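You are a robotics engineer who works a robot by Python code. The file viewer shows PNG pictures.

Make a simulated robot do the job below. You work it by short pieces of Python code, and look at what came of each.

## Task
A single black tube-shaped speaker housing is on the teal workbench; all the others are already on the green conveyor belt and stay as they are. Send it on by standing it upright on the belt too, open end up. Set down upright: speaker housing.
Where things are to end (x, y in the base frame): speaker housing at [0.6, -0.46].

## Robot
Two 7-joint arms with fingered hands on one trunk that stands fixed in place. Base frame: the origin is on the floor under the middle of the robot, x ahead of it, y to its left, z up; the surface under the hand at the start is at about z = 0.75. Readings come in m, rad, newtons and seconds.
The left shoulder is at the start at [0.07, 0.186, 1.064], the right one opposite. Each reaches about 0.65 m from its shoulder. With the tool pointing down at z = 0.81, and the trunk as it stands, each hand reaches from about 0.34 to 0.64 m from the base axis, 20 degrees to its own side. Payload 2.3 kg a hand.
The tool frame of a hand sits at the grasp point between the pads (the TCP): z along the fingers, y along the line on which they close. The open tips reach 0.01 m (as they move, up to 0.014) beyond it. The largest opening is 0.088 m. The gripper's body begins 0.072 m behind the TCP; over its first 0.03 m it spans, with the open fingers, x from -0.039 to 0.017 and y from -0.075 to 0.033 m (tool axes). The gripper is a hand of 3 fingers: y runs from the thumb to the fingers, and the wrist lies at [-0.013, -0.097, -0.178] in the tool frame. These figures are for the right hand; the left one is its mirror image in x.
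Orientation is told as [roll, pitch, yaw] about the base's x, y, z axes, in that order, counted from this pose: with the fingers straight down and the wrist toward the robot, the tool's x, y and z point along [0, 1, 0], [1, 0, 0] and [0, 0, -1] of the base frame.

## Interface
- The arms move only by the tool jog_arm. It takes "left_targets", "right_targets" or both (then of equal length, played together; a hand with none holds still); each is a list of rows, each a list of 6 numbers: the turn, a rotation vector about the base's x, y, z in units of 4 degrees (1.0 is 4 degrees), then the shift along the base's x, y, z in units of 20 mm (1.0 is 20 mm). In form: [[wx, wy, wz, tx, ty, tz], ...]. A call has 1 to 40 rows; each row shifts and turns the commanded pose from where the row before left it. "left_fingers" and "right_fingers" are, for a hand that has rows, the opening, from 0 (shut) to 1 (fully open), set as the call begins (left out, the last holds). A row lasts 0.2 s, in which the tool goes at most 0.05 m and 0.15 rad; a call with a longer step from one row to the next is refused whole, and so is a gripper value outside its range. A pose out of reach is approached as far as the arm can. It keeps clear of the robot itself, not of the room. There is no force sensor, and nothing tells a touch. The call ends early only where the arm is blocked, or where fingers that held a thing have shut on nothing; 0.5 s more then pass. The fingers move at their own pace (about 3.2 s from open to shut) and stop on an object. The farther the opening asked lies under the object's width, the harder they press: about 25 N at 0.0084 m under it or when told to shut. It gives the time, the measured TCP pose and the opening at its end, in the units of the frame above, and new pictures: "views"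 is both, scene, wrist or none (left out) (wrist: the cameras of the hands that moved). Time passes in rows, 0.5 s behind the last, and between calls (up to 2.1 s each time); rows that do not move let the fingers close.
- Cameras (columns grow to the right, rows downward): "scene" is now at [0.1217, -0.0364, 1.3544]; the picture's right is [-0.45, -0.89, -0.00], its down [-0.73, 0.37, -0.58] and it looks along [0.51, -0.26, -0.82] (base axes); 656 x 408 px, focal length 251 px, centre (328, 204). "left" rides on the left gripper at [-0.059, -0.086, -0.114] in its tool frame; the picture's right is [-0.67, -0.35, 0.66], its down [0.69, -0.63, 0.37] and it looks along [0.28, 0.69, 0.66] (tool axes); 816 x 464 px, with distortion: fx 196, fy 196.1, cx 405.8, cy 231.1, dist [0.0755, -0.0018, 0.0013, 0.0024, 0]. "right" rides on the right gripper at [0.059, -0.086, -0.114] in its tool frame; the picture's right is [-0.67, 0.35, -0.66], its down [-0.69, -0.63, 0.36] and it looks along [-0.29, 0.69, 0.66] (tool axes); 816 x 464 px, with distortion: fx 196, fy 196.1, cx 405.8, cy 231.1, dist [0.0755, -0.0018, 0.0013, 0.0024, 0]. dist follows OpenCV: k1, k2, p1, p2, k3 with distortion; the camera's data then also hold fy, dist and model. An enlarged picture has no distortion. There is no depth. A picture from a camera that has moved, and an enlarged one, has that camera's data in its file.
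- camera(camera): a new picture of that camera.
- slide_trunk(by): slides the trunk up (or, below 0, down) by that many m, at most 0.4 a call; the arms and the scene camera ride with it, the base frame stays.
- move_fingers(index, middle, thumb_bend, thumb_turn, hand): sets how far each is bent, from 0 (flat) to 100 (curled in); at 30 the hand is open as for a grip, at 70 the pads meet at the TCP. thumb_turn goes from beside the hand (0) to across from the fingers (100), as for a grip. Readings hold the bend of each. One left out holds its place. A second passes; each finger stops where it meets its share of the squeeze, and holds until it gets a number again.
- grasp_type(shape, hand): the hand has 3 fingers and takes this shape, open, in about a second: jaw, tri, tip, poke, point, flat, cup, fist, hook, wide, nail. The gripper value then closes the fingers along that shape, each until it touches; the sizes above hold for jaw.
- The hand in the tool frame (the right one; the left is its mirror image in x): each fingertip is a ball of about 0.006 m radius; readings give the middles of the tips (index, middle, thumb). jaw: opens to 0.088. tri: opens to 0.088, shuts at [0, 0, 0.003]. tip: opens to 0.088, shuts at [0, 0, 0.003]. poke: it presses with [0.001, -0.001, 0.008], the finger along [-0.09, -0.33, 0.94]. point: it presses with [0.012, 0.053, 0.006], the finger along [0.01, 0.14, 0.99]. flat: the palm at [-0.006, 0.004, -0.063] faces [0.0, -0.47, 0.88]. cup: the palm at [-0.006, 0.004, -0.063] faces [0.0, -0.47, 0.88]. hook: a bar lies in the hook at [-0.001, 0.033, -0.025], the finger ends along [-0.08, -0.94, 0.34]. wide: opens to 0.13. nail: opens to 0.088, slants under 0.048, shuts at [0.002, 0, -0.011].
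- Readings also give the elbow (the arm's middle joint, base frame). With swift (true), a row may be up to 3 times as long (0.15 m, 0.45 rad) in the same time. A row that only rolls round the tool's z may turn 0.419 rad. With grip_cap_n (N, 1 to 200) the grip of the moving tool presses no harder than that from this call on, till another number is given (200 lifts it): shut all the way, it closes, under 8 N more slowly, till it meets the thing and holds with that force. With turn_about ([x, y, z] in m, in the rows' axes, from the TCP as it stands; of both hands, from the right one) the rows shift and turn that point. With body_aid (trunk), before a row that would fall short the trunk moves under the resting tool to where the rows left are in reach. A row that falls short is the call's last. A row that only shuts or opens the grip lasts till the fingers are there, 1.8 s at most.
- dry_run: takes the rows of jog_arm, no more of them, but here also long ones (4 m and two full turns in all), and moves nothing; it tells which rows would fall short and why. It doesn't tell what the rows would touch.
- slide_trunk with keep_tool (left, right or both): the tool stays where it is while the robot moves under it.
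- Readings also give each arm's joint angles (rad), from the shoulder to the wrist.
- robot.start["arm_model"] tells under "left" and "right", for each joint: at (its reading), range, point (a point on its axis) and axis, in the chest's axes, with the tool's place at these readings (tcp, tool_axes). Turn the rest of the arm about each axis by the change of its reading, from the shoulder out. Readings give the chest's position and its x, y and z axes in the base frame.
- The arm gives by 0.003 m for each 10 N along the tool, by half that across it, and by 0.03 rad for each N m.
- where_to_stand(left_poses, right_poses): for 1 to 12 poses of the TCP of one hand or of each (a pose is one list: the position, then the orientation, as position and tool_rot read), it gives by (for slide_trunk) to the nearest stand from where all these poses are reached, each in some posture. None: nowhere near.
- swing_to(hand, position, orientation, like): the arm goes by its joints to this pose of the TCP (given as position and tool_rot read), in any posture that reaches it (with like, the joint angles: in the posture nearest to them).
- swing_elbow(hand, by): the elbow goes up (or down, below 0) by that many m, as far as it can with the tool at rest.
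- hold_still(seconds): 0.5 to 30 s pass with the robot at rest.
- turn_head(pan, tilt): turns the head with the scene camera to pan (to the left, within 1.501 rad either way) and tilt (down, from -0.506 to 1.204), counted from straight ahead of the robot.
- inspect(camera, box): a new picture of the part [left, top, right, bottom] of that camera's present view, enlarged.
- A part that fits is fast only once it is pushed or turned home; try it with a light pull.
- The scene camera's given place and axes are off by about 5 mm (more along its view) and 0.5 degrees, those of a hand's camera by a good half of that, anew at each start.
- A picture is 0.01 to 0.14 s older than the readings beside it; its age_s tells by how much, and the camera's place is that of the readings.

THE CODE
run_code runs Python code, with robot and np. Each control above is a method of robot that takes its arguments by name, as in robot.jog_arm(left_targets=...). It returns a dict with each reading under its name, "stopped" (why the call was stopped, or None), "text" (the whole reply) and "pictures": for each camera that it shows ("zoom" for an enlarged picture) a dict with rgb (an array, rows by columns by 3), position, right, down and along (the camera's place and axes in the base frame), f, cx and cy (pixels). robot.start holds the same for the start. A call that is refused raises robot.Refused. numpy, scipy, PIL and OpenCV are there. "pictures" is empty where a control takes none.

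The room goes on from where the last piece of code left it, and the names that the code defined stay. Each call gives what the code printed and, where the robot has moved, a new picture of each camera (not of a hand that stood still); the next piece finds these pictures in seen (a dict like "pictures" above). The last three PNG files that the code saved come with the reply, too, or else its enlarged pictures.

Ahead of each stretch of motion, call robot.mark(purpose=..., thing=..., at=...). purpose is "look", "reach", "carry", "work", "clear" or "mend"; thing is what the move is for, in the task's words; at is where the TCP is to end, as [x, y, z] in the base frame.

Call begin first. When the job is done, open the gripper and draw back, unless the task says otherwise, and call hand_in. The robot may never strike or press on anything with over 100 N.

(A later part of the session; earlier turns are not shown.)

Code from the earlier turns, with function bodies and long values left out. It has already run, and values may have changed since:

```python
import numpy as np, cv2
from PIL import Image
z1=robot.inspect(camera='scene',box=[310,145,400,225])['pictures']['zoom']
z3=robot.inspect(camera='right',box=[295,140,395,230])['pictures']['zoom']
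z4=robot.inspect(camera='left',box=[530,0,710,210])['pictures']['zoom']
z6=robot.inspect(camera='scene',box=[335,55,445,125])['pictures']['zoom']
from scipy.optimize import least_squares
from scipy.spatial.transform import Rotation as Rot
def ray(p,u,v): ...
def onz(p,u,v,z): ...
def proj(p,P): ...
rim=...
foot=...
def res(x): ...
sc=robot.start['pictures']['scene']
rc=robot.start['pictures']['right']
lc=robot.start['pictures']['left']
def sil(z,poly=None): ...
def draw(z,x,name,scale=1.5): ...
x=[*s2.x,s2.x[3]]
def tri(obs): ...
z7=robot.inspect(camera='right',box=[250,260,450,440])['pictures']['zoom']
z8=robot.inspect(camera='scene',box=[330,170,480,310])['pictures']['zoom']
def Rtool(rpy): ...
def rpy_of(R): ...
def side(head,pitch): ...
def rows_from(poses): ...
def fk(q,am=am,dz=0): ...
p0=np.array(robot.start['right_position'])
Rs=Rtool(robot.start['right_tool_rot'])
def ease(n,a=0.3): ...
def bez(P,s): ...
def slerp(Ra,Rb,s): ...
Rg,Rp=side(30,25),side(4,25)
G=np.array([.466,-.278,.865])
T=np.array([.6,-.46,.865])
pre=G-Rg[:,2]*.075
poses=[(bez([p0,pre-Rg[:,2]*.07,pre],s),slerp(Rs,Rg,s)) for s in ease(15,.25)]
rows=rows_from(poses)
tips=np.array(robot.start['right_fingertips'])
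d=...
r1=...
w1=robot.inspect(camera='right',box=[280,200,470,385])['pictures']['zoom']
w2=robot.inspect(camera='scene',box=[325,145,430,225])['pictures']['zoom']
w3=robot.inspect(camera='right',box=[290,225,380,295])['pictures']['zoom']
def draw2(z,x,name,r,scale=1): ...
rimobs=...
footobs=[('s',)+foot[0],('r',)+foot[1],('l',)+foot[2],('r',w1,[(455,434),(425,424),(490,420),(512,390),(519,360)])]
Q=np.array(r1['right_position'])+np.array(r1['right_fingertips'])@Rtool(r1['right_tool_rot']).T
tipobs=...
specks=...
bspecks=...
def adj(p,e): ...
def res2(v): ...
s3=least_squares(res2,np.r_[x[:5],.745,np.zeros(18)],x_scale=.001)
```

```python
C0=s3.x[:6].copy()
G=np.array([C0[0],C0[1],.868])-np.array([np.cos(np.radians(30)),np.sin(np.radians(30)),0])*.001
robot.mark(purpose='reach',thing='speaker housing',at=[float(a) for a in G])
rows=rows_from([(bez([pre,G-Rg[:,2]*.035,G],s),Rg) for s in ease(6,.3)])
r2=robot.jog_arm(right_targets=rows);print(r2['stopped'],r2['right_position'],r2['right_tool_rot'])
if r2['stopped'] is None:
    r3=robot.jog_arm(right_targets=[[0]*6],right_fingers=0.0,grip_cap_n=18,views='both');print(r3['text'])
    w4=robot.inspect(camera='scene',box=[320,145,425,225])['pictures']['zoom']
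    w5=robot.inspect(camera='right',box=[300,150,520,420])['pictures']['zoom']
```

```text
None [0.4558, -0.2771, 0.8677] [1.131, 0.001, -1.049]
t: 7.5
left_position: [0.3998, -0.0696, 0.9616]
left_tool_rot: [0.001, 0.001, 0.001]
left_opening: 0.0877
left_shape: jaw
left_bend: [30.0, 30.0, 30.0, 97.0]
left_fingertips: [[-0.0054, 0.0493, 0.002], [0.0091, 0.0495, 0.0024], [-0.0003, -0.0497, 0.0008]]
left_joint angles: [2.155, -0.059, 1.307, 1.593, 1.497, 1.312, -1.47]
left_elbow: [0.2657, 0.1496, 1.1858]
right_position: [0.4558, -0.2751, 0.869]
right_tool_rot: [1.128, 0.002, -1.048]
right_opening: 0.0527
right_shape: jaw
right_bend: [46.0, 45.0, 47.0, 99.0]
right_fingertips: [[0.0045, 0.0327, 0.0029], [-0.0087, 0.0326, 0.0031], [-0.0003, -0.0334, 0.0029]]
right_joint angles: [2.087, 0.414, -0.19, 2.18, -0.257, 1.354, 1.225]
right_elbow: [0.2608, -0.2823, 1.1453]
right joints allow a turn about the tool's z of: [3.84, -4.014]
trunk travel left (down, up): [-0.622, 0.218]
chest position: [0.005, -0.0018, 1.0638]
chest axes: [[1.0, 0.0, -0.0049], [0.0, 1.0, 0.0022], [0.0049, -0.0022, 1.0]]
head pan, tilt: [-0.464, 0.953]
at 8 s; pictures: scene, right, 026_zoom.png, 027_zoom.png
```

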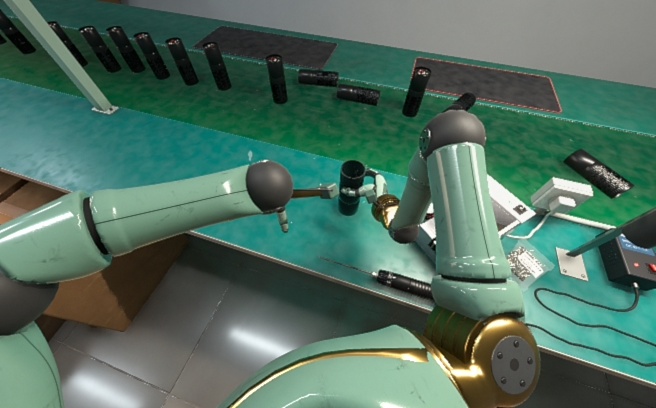

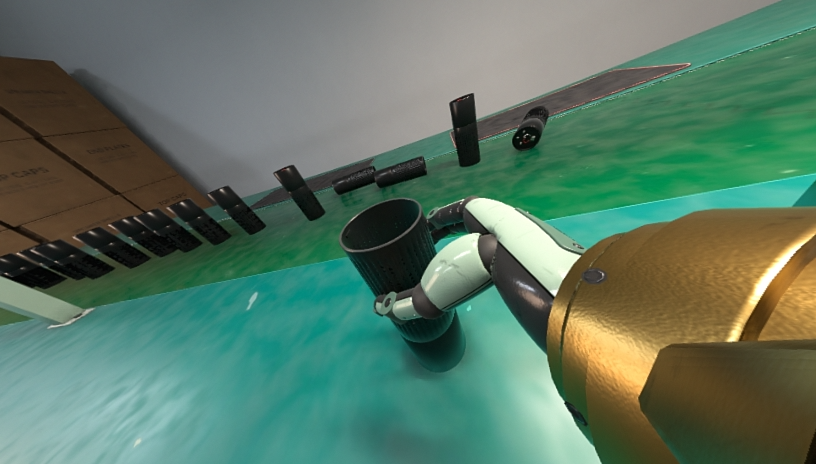

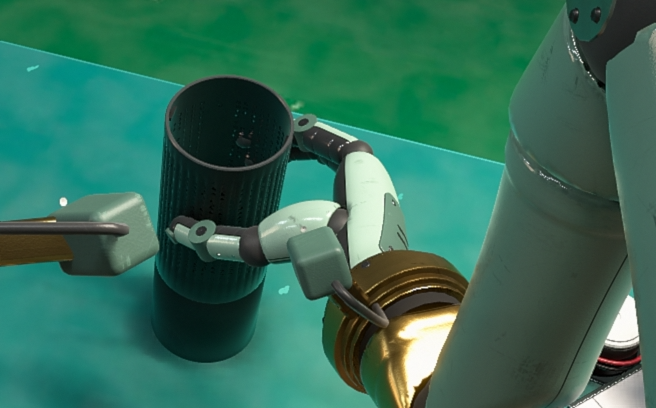

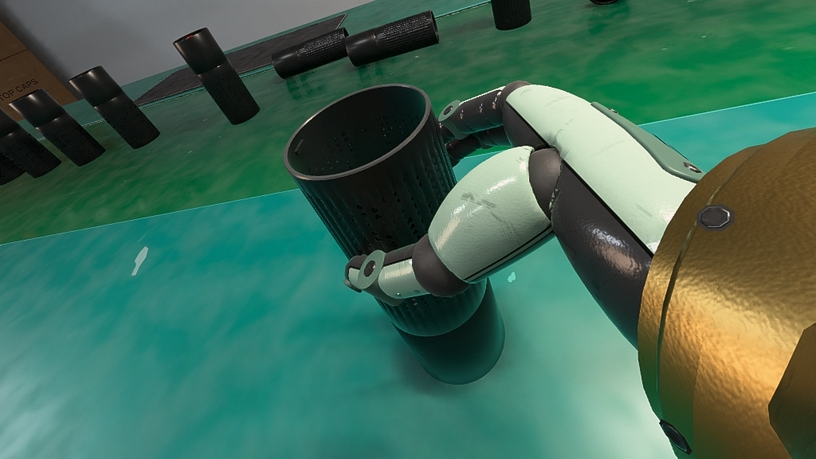

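```python
E={'s':s3.x[6:12],'r':s3.x[12:18],'l':s3.x[18:24]}
xx=[*C0[:5],C0[3]]
w6=robot.inspect(camera='right',box=[330,185,480,380])['pictures']['zoom']
w7=robot.inspect(camera='left',box=[530,0,710,210])['pictures']['zoom']
draw2(adj(w4,E['s']),xx,'a.png',r3,1.5);draw2(adj(w6,E['r']),xx,'b.png',r3,1.5);draw2(adj(w7,E['l']),xx,'c.png',r3,1.5)
```

```text
at 8 s; pictures: a.png, b.png, c.png
```

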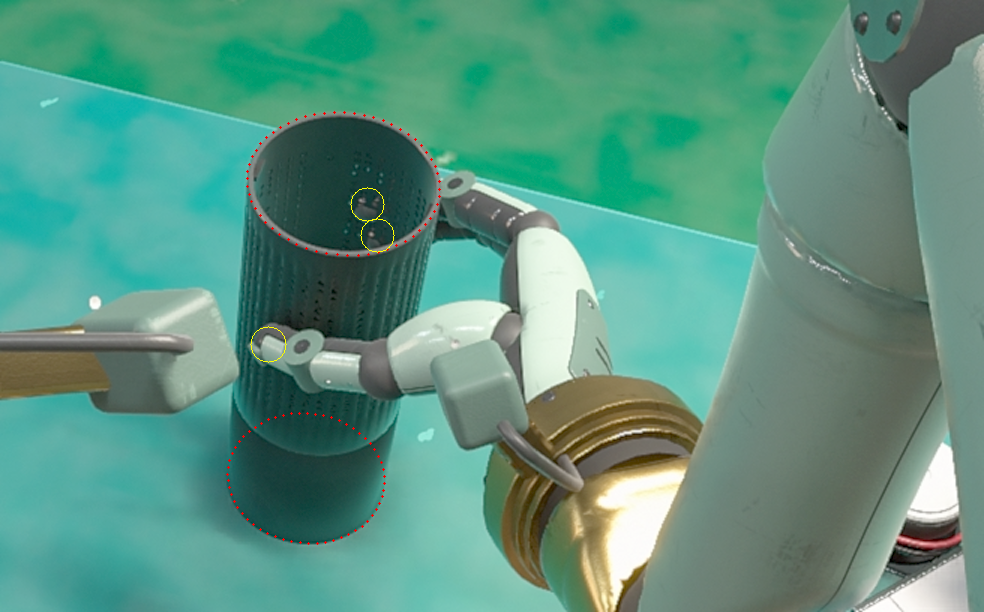

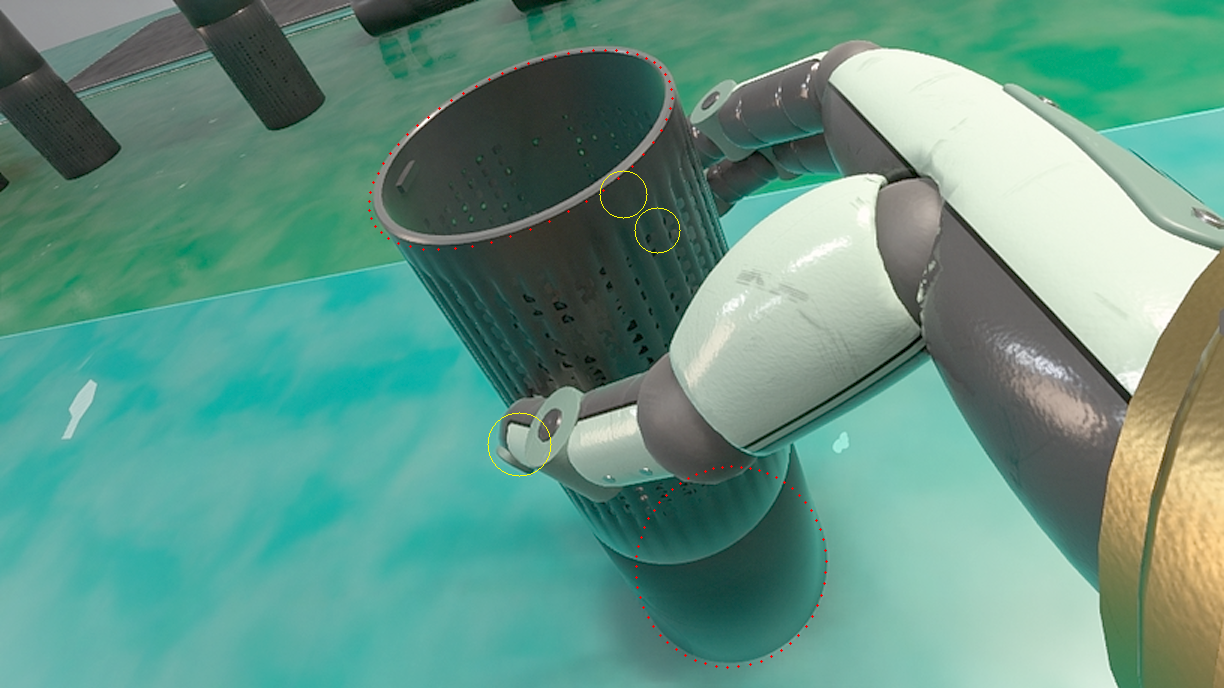

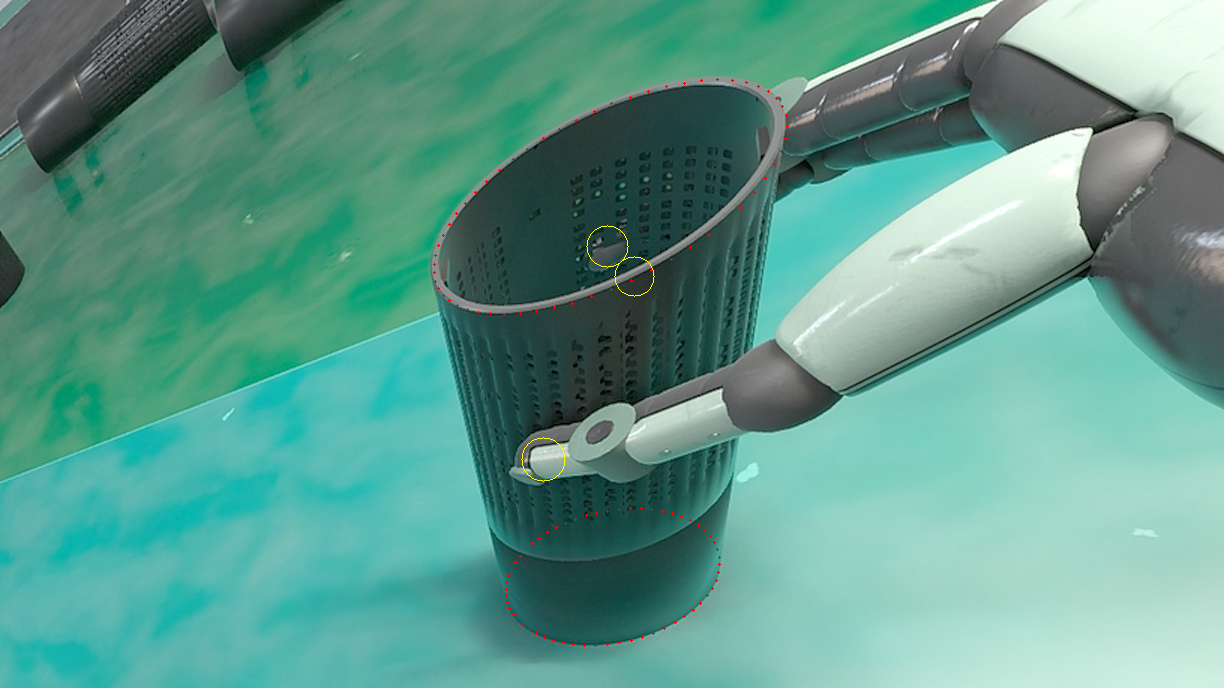

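```python
T=np.array([.599,-.460,G[2]])
hov=T+[0,0,.012]
ctrl=[G,G+[0,0,.04],G+[0,0,.06],T+[0,0,.06],T+[0,0,.04],hov]
ss=np.linspace(0,1,400);PP=np.array([bez(ctrl,s) for s in ss]);L=np.r_[0,np.cumsum(np.linalg.norm(np.diff(PP,axis=0),axis=1))]
poses=[]
for e in ease(15,.35):
    p=bez(ctrl,np.interp(e*L[-1],L,ss));f=np.linalg.norm((p-G)[:2])/np.linalg.norm((T-G)[:2])
    poses.append((p,slerp(Rg,Rp,f)))
rows=rows_from(poses)
d=robot.dry_run(right_targets=rows+[[0,0,0,0,0,-.8]]);print(d['text'])
if d['text'].startswith('every row'):
    robot.mark(purpose='carry',thing='speaker housing',at=[float(a) for a in T])
    r4=robot.jog_arm(right_targets=rows,views='both');print(r4['text'])
    dz=r4['right_position'][2]-r3['right_position'][2]
    xx=[.6,-.46,C0[2]+dz,C0[3],C0[4]+dz,C0[3]]
    v1=robot.inspect(camera='scene',box=[335,95,435,180])['pictures']['zoom']
    v2=robot.inspect(camera='right',box=[330,185,480,380])['pictures']['zoom']
    draw2(adj(v1,E['s']),xx,'a.png',r4,1.5);draw2(adj(v2,E['r']),xx,'b.png',r4,1.5)
```

```text
every row is in reach
right fingertips at the last pose, as now bent (base frame): [[0.605, -0.492, 0.868], [0.599, -0.493, 0.855], [0.598, -0.427, 0.863]]
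t: 10.8
left_position: [0.4, -0.0698, 0.9614]
left_tool_rot: [0.001, 0.001, 0.001]
left_opening: 0.0877
left_shape: jaw
left_bend: [30.0, 30.0, 30.0, 97.0]
left_fingertips: [[-0.0054, 0.0493, 0.002], [0.0091, 0.0495, 0.0024], [-0.0003, -0.0497, 0.0008]]
left_joint angles: [2.155, -0.058, 1.307, 1.6, 1.496, 1.312, -1.464]
left_elbow: [0.2649, 0.1522, 1.1832]
right_position: [0.6009, -0.4604, 0.8796]
right_tool_rot: [1.134, 0.005, -1.5]
right_opening: 0.025
right_shape: jaw
right_bend: [60.0, 56.0, 61.0, 100.0]
right_fingertips: [[0.0056, 0.0167, 0.0028], [-0.0091, 0.022, 0.0029], [0.0, -0.0126, 0.0008]]
right_joint angles: [1.726, 0.407, -0.243, 0.909, 0.281, 0.408, 1.272]
right_elbow: [0.2801, -0.2817, 1.0761]
right joints allow a turn about the tool's z of: [0.698, -0.873]
trunk travel left (down, up): [-0.623, 0.217]
chest position: [0.0064, -0.0029, 1.0649]
chest axes: [[1.0, 0.0, -0.0058], [0.0, 1.0, 0.0029], [0.0058, -0.0029, 1.0]]
head pan, tilt: [-0.464, 0.953]
stopped in row 15 (right hand): the held thing left the tool; the commanded pose is now the measured one
at 11 s; pictures: scene, right, a.png, b.png
```

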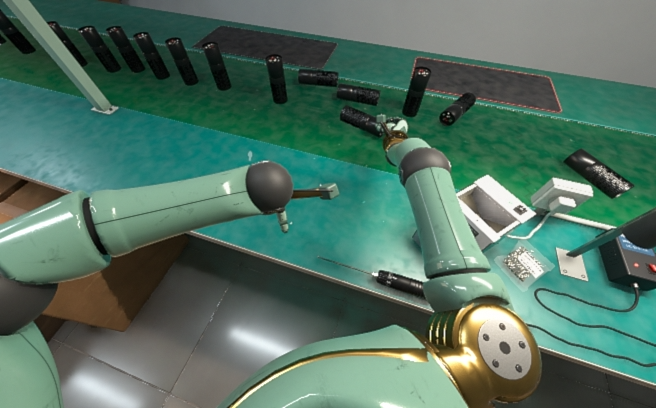

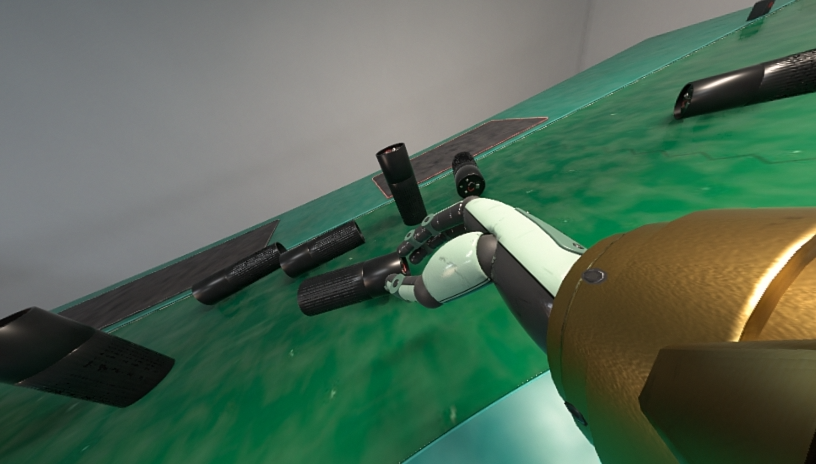

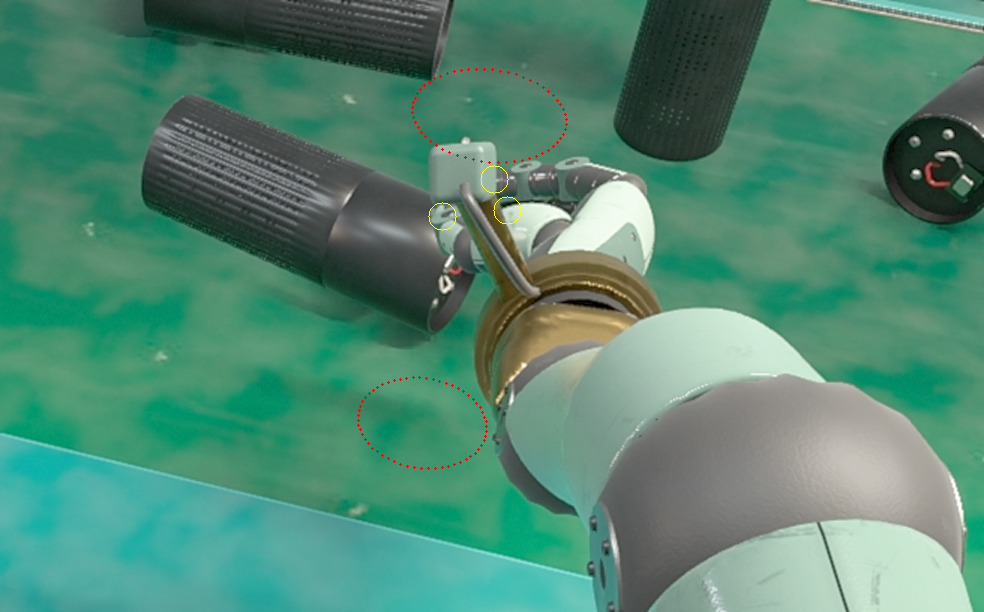

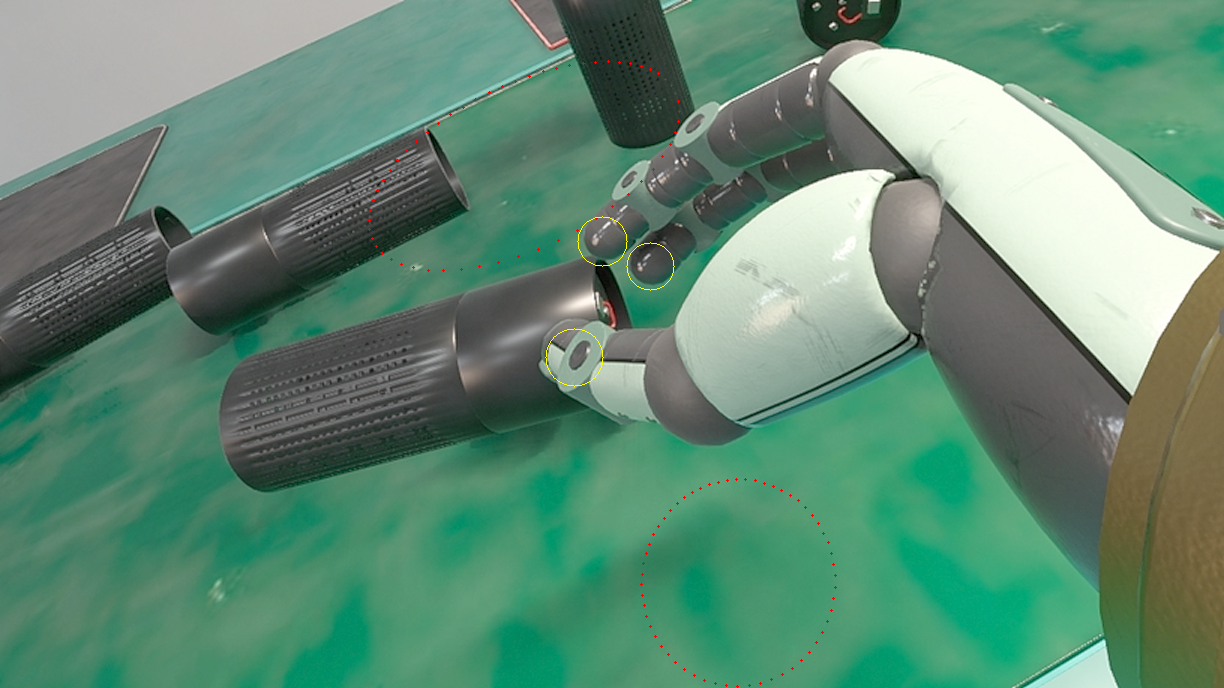

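```python
a=robot.camera(camera='scene');print(a['text'])
u1=robot.inspect(camera='scene',box=[320,70,420,150])['pictures']['zoom']
u2=robot.inspect(camera='right',box=[270,205,440,335])['pictures']['zoom']
u3=robot.camera(camera='left')['pictures']['left']
for n,u in zip('abc',(u1,u2,u3)): Image.fromarray((255*(u['rgb']/255.)**.7).astype(np.uint8)).save(n+'.png')
```

```text
taken
at 12 s; pictures: a.png, b.png, c.png
```

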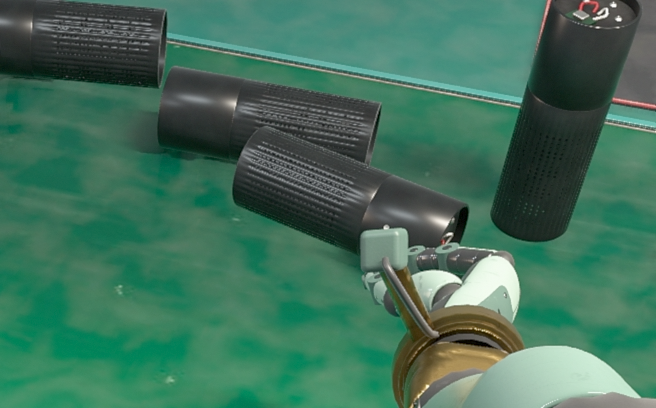

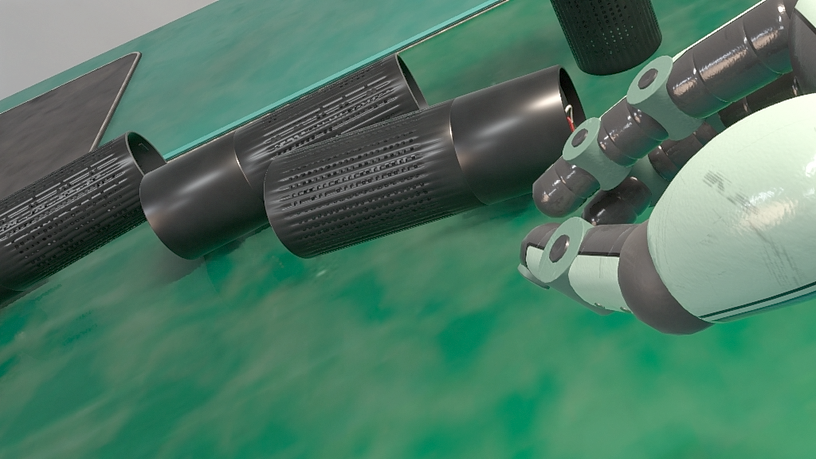

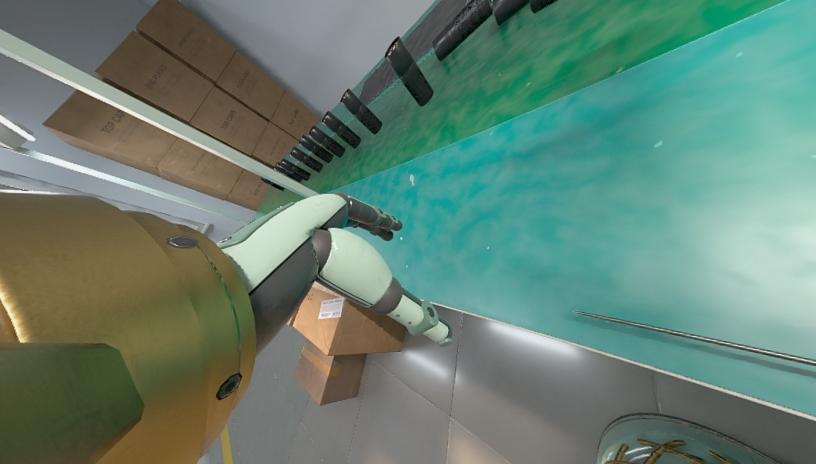

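```python
u1=robot.inspect(camera='scene',box=[320,60,460,160]);print(u1.get('t'),u1['text']);u1=u1['pictures']['zoom']
u2=robot.inspect(camera='right',box=[270,150,470,335])['pictures']['zoom']
u3=robot.inspect(camera='scene',box=[320,60,460,160])['pictures']['zoom']
for n,u in zip('abc',(u1,u2,u3)): Image.fromarray((255*(u['rgb']/255.)**.7).astype(np.uint8)).save(n+'.png')
```

```text
None 4.08 times; it has an f, cx and cy of its own
at 12 s; pictures: a.png, b.png, c.png
```

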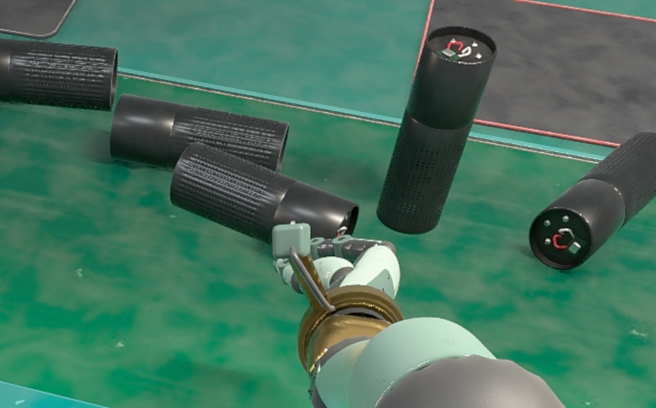

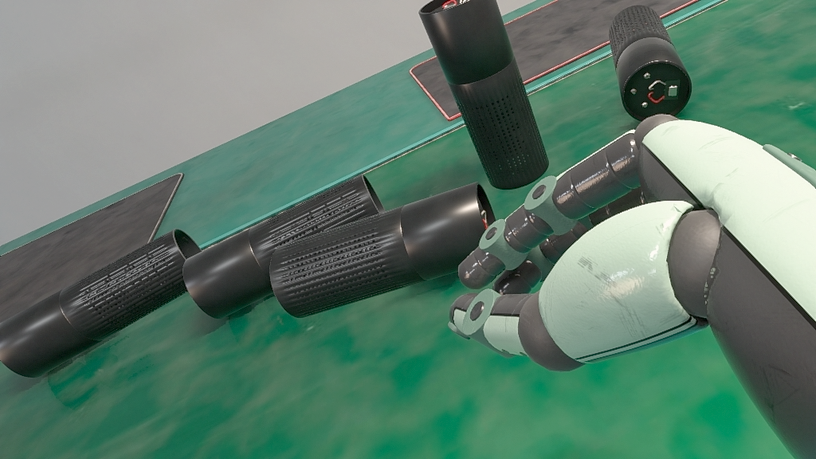

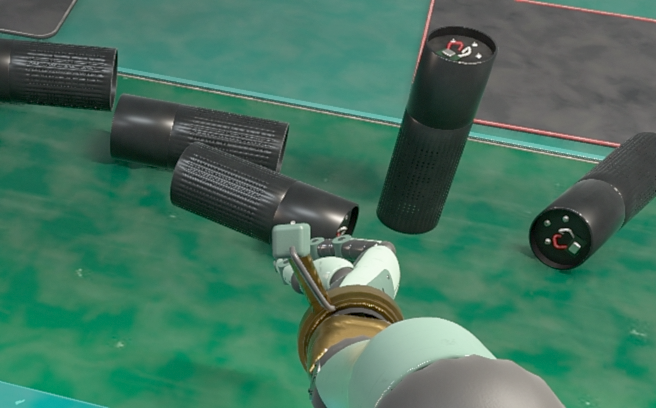

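```python
sA=adj(u3,E['s']);rA=adj(u2,E['r'])
zc=.749+.0297
print('ends scene',onz(sA,187,175,zc),onz(sA,348,234,zc))
print('ends right',onz(rA,284,282,zc),onz(rA,487,222,zc))
print('neighbour now',onz(sA,118,127,zc),onz(sA,282,152,zc),'before',onz(adj(z6,E['s']),25,210,zc),onz(adj(z6,E['s']),261,252,zc))
print('standing now',onz(sA,406,215,.749),'top',onz(sA,460,47,.912),onz(sA,460,47,.95),onz(sA,460,47,.97))
now=robot.camera(camera='scene')['pictures']['scene']
both=np.vstack([sc['rgb'][40:150,250:490],now['rgb'][40:150,250:490]])
Image.fromarray(cv2.resize(both,None,fx=4,fy=4,interpolation=cv2.INTER_CUBIC)).save('a.png')
t1=robot.inspect(camera='scene',box=[300,190,480,330])['pictures']['zoom']
t2=robot.inspect(camera='scene',box=[430,130,656,400])['pictures']['zoom']
for n,u in zip('bc',(t1,t2)): Image.fromarray(cv2.resize((255*(u['rgb']/255.)**.7).astype(np.uint8),None,fx=1.5,fy=1.5,interpolation=cv2.INTER_CUBIC)).save(n+'.png')
for P in ([.73,-.605,.785],[.66,-.5,.785],[.62,-.48,.785]):
    print(P,robot.where_to_stand(right_poses=[[*P,*[float(a) for a in rpy_of(side(-3,10))]]])['text'])
```

```text
ends scene [ 0.85188877 -0.52846798  0.7787    ] [ 0.71093189 -0.61311193  0.7787    ]
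ends right [ 0.86379159 -0.52789012  0.7787    ] [ 0.71327124 -0.60716346  0.7787    ]
neighbour now [ 0.95117882 -0.5075137   0.7787    ] [ 0.84357961 -0.62965803  0.7787    ] before [ 0.95357343 -0.50668778  0.7787    ] [ 0.83877861 -0.6261309   0.7787    ]
standing now [ 0.74059037 -0.70957524  0.749     ] top [ 0.73700823 -0.70757584  0.912     ] [ 0.68421103 -0.65029733  0.95      ] [ 0.65642303 -0.62015074  0.97      ]
[0.73, -0.605, 0.785] by: None
[0.66, -0.5, 0.785] by: None
[0.62, -0.48, 0.785] by: None
at 12 s; pictures: scene, right, a.png, b.png, c.png
```

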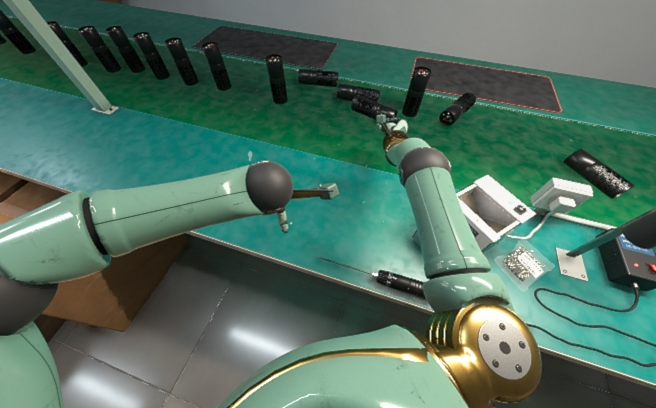

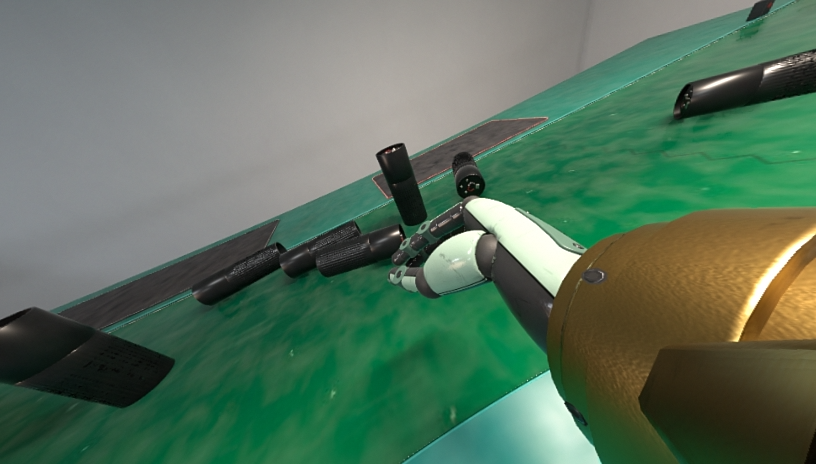

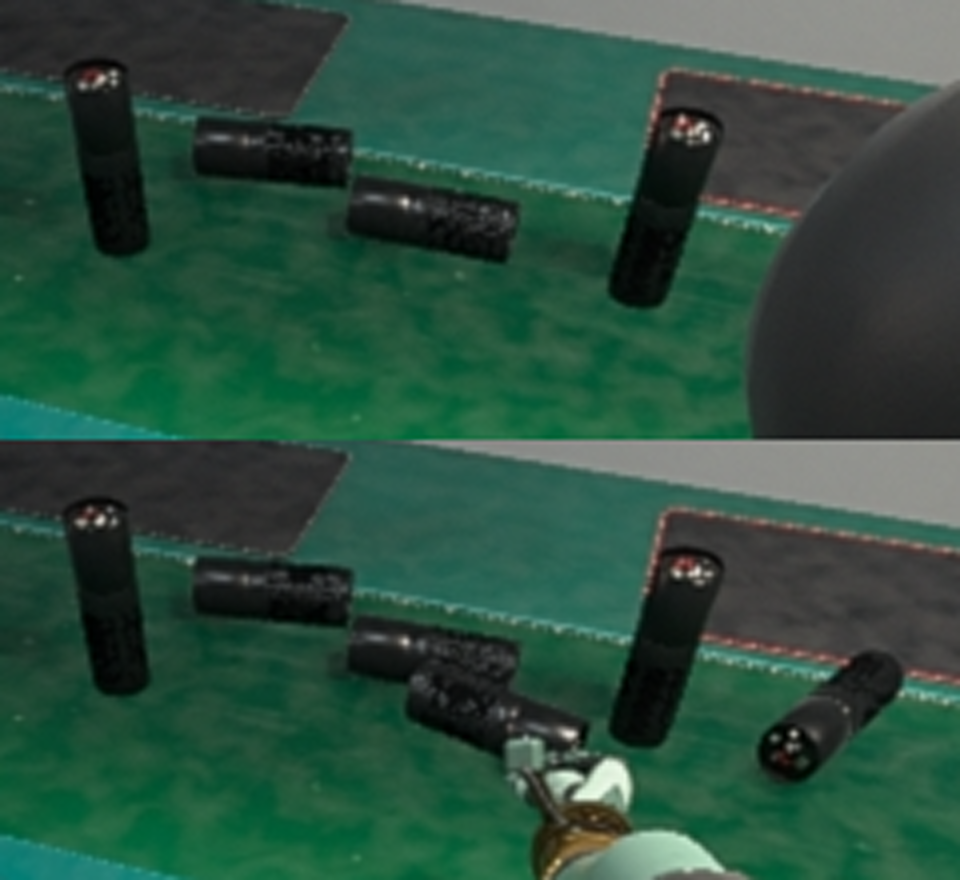

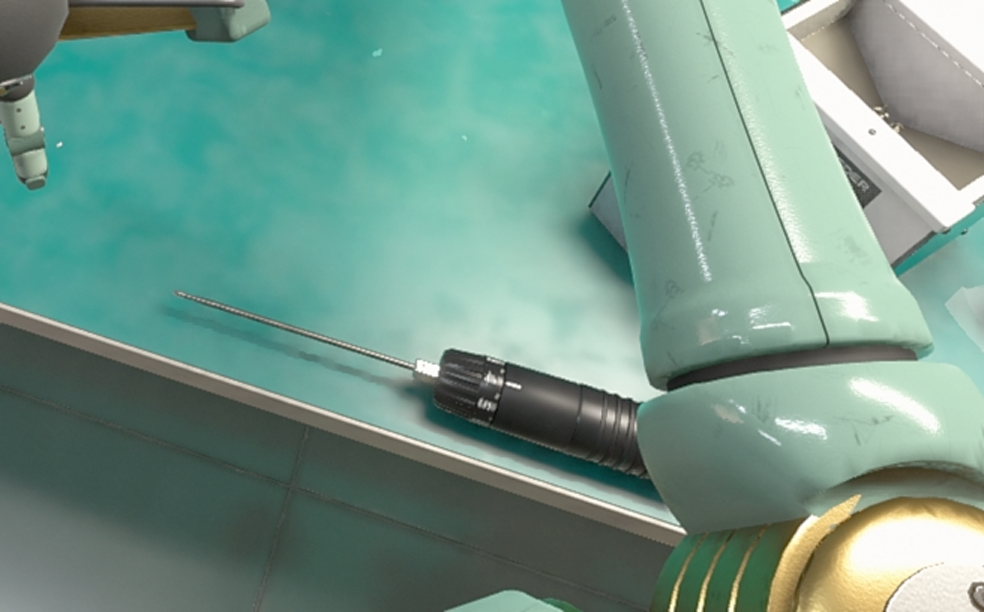

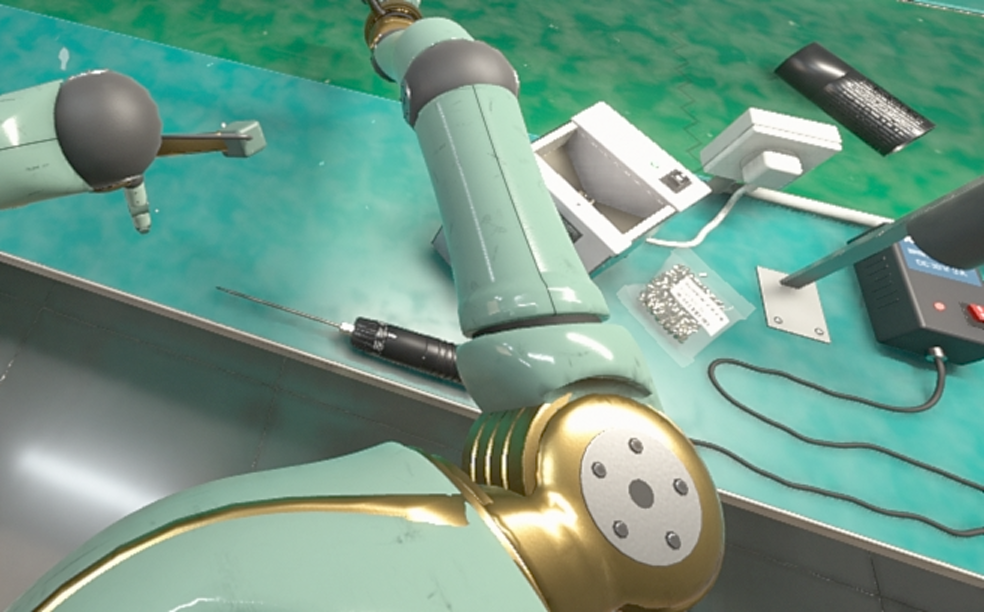

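```python
def ortho(p,z,x0,x1,y0,y1,res=.0005,rot=0,org=(0,0)):
    a=np.arange(x0,x1,res);b=np.arange(y1,y0,-res);A,B=np.meshgrid(a,b)
    c,s=np.cos(np.radians(rot)),np.sin(np.radians(rot))
    P=np.stack([org[0]+c*A-s*B,org[1]+s*A+c*B,z+0*A],-1).reshape(-1,3)-p['position']
    X,Y,Z=P@p['right'],P@p['down'],P@p['along'];ok=Z>0.01;X=X/Z;Y=Y/Z
    if p.get('dist') is not None:
        k1,k2,p1,p2,_=p['dist'];r2=X*X+Y*Y;f=1+k1*r2+k2*r2*r2;ok&=r2<12
        X,Y=X*f+2*p1*X*Y+p2*(r2+2*X*X),Y*f+p1*(r2+2*Y*Y)+2*p2*X*Y
    U=np.where(ok,p['cx']+p['f']*X,-9).reshape(A.shape).astype(np.float32);V=(p['cy']+p.get('fy',p['f'])*Y).reshape(A.shape).astype(np.float32)
    im=cv2.remap(p['rgb'],U,V,cv2.INTER_CUBIC);im=(255*(im/255.)**.65).astype(np.uint8)
    for t in np.arange(np.ceil(x0/.05)*.05,x1,.05):
        u=int((t-x0)/res);cv2.line(im,(u,0),(u,10),(255,255,0),1);cv2.putText(im,'%.2f'%t,(u+2,22),0,.4,(255,255,0),1)
    for t in np.arange(np.ceil(y0/.05)*.05,y1,.05):
        v=int((y1-t)/res);cv2.line(im,(0,v),(10,v),(255,255,0),1);cv2.putText(im,'%.2f'%t,(12,v+4),0,.4,(255,255,0),1)
    return im
rcA,lcA,scA=adj(rc,E['r']),adj(lc,E['l']),adj(sc,E['s'])
print('tip',tri([(adj(z8,E['s']),74,253),(rcA,226,176),(lcA,575,312)]))
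print('chuck',tri([(adj(z8,E['s']),240,304),(rcA,224,253)]))
o1=ortho(rcA,.768,-.5,.03,-.12,.08,rot=45.5,org=(.355,-.128))
o2=ortho(adj(z7,E['r']),.768,-.5,.03,-.12,.08,rot=45.5,org=(.355,-.128))
Image.fromarray(np.vstack([o1,o2])).save('a.png')
Image.fromarray(ortho(adj(now,E['s']),.75,-.3,1.0,-1.1,.1,res=.0012)).save('b.png')
```

```text
tip (array([ 0.3539, -0.131 ,  0.7624]), [1.0, 0.8, 0.5])
chuck (array([ 0.2515, -0.2319,  0.7706]), [1.9, 1.9])
at 12 s; pictures: a.png, b.png
```

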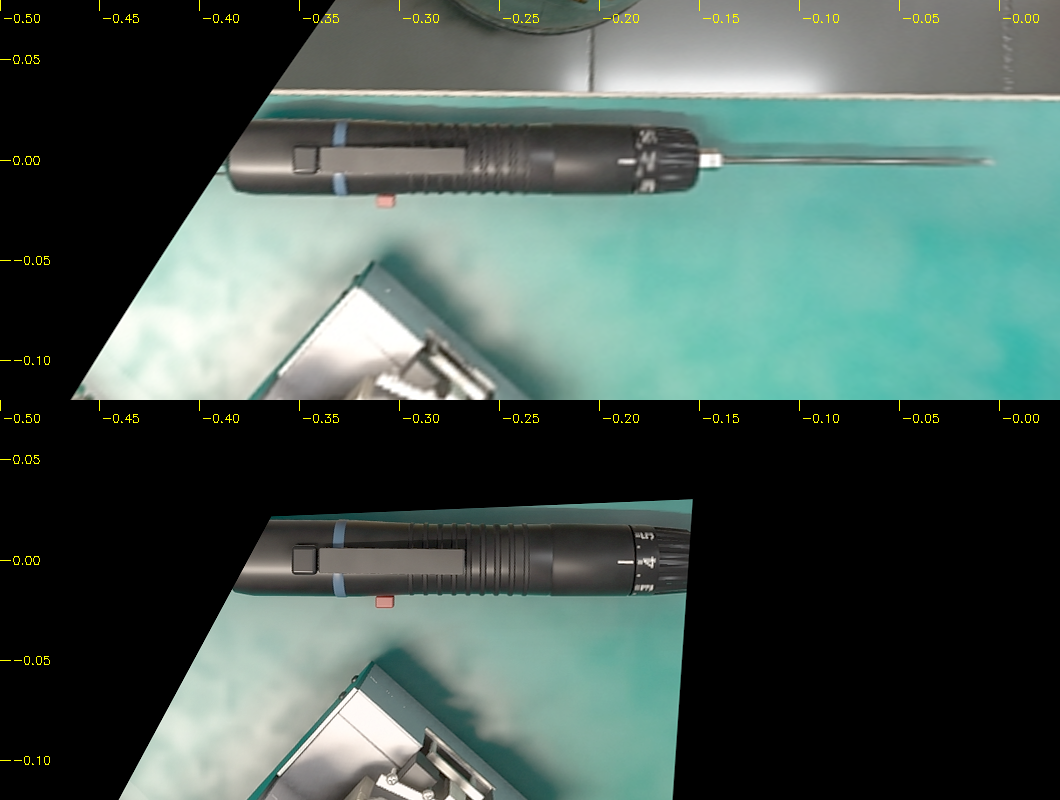

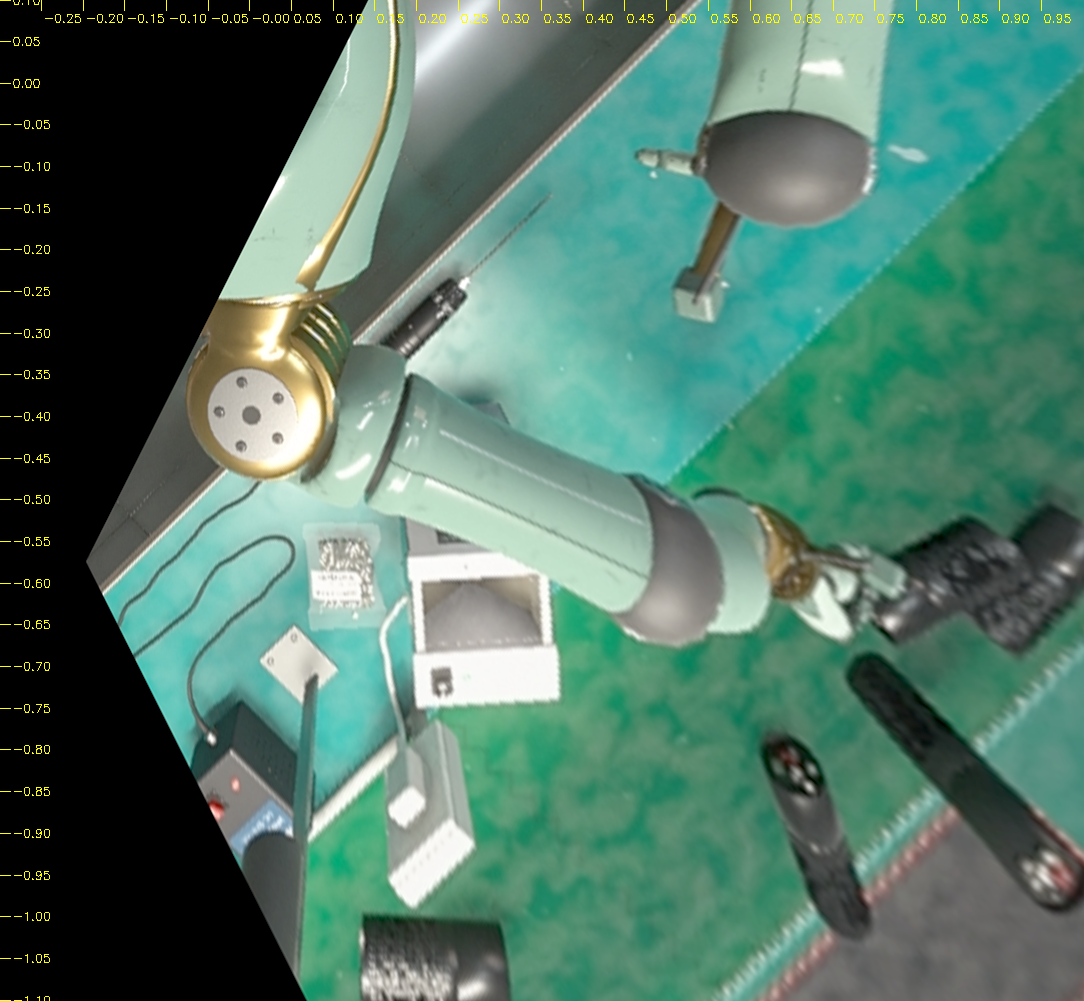

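```python
def totool(r,P): return (Rtool(r['right_tool_rot']).T@(np.array(P)-np.array(r['right_position']))).round(4)
W1,W2,W4,W6=adj(w1,E['r']),adj(w2,E['s']),adj(w4,E['s']),adj(w6,E['r'])
for n,a,b in [('iDIP',(374,120),(517,48)),('iPIP',(408,128),(550,35)),('iMCP',(470,160),(645,22)),('tDIP',(300,248),(425,283)),('tPIP',(370,250),(535,245)),('tMCP',(455,232),(700,140))]:
    P,e=tri([(W2,*a),(W1,*b)]);print('open',n,totool(r1,P),e)
for n,a,b in [('iPIP',(305,123),(473,67)),('iMCP',(355,157),(572,55)),('tDIP',(202,230),(367,283)),('tPIP',(255,245),(470,277))]:
    P,e=tri([(W4,*a),(W6,*b)]);print('0.053',n,totool(r3,P),e)
Z7,Z8,T1,T2=adj(z7,E['r']),adj(z8,E['s']),adj(t1,E['s']),adj(t2,E['s'])
print('feeder front-left top',tri([(Z8,370,160),(Z7,357,64)]),'near corner',onz(Z7,190,267,.755),onz(Z7,218,270,.81))
print('feeder top corners',tri([(T2,602/1.5,102/1.5),(Z7,625,188)]),tri([(T2,711/1.5,188/1.5),(Z7,570,438)]),tri([(T2,615/1.5,256/1.5),(Z7,362,337)]))
print('driver',tri([(Z8,395,107),(Z7,447,82)]))
print('white mark',tri([(Z8,298,313),(Z7,75,54)]),tri([(T1,513/1.5,385/1.5),(Z7,75,54)]))
fS=np.array([np.cos(np.radians(45)),np.sin(np.radians(45)),0]);S0=np.array([.3539,-.131,.768])
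GS=S0-fS*.265;GS[2]=.765;RS=side(45,60);print(GS)
pc=np.array(r4['right_position']);Rc=Rtool(r4['right_tool_rot'])
print(robot.where_to_stand(right_poses=[[*map(float,P),*map(float,rpy_of(RS))] for P in (GS,GS-RS[:,2]*.08)])['text'])
for mid in ([.42,-.33,.93],[.35,-.33,.9]):
    print(robot.dry_run(right_targets=rows_from([(pc,Rc),(np.array(mid),slerp(Rc,RS,.6)),(GS+[0.02,0.02,.08],RS),(GS,RS)]))['text'])
```

```text
open iDIP [ 0.0141  0.038  -0.0137] [1.3, 1.3]
open iPIP [ 0.0151  0.032  -0.0325] [0.1, 0.1]
open iMCP [ 0.0106  0.0199 -0.065 ] [0.8, 0.8]
open tDIP [ 0.007  -0.043  -0.0146] [0.5, 0.5]
open tPIP [ 0.0054 -0.0366 -0.0447] [0.2, 0.2]
open tMCP [-0.0005 -0.0136 -0.0727] [1.1, 1.1]
0.053 iPIP [ 0.0133  0.0364 -0.0326] [0.4, 0.4]
0.053 iMCP [ 0.009   0.0209 -0.0675] [0.2, 0.2]
0.053 tDIP [ 0.0044 -0.035  -0.0137] [0.4, 0.4]
0.053 tPIP [-0.0093 -0.0268 -0.0339] [0.0, 0.0]
feeder front-left top (array([ 0.2975, -0.3847,  0.8139]), [1.5, 1.5]) near corner [ 0.17143439 -0.39091611  0.755     ] [ 0.17369352 -0.3922897   0.81      ]
feeder top corners (array([ 0.3026, -0.5501,  0.9126]), [1.3, 1.3]) (array([ 0.1819, -0.5701,  0.902 ]), [0.9, 0.9]) (array([ 0.1736, -0.446 ,  0.8875]), [1.6, 1.6])
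driver (array([ 0.3393, -0.4556,  0.7919]), [1.2, 1.2])
white mark (array([ 0.2205, -0.2641,  0.7845]), [0.6, 0.6]) (array([ 0.2205, -0.2641,  0.7843]), [0.5, 0.5])
[ 0.1665167 -0.3183833  0.765    ]
by: 0.0
right hand would fall short: row 2, 3 (row 2: joint 4 at its end (1 is at the shoulder); short by 0.196 m and 0.279 rad; another posture of the arm reaches the last pose; with body_aid the robot looks for a place from which the rows are in reach)
right fingertips at the last pose, as now bent (base frame): [[0.172, -0.317, 0.765], [0.167, -0.33, 0.759], [0.161, -0.313, 0.763]]
right hand would fall short: row 1, 2, 3 (row 1: joint 4 at its end (1 is at the shoulder); short by 0.017 m and 0.035 rad; another posture of the arm reaches the last pose; with body_aid the robot looks for a place from which the rows are in reach)
right fingertips at the last pose, as now bent (base frame): [[0.172, -0.317, 0.765], [0.167, -0.33, 0.759], [0.161, -0.313, 0.763]]
at 12 s; pictures: scene
```

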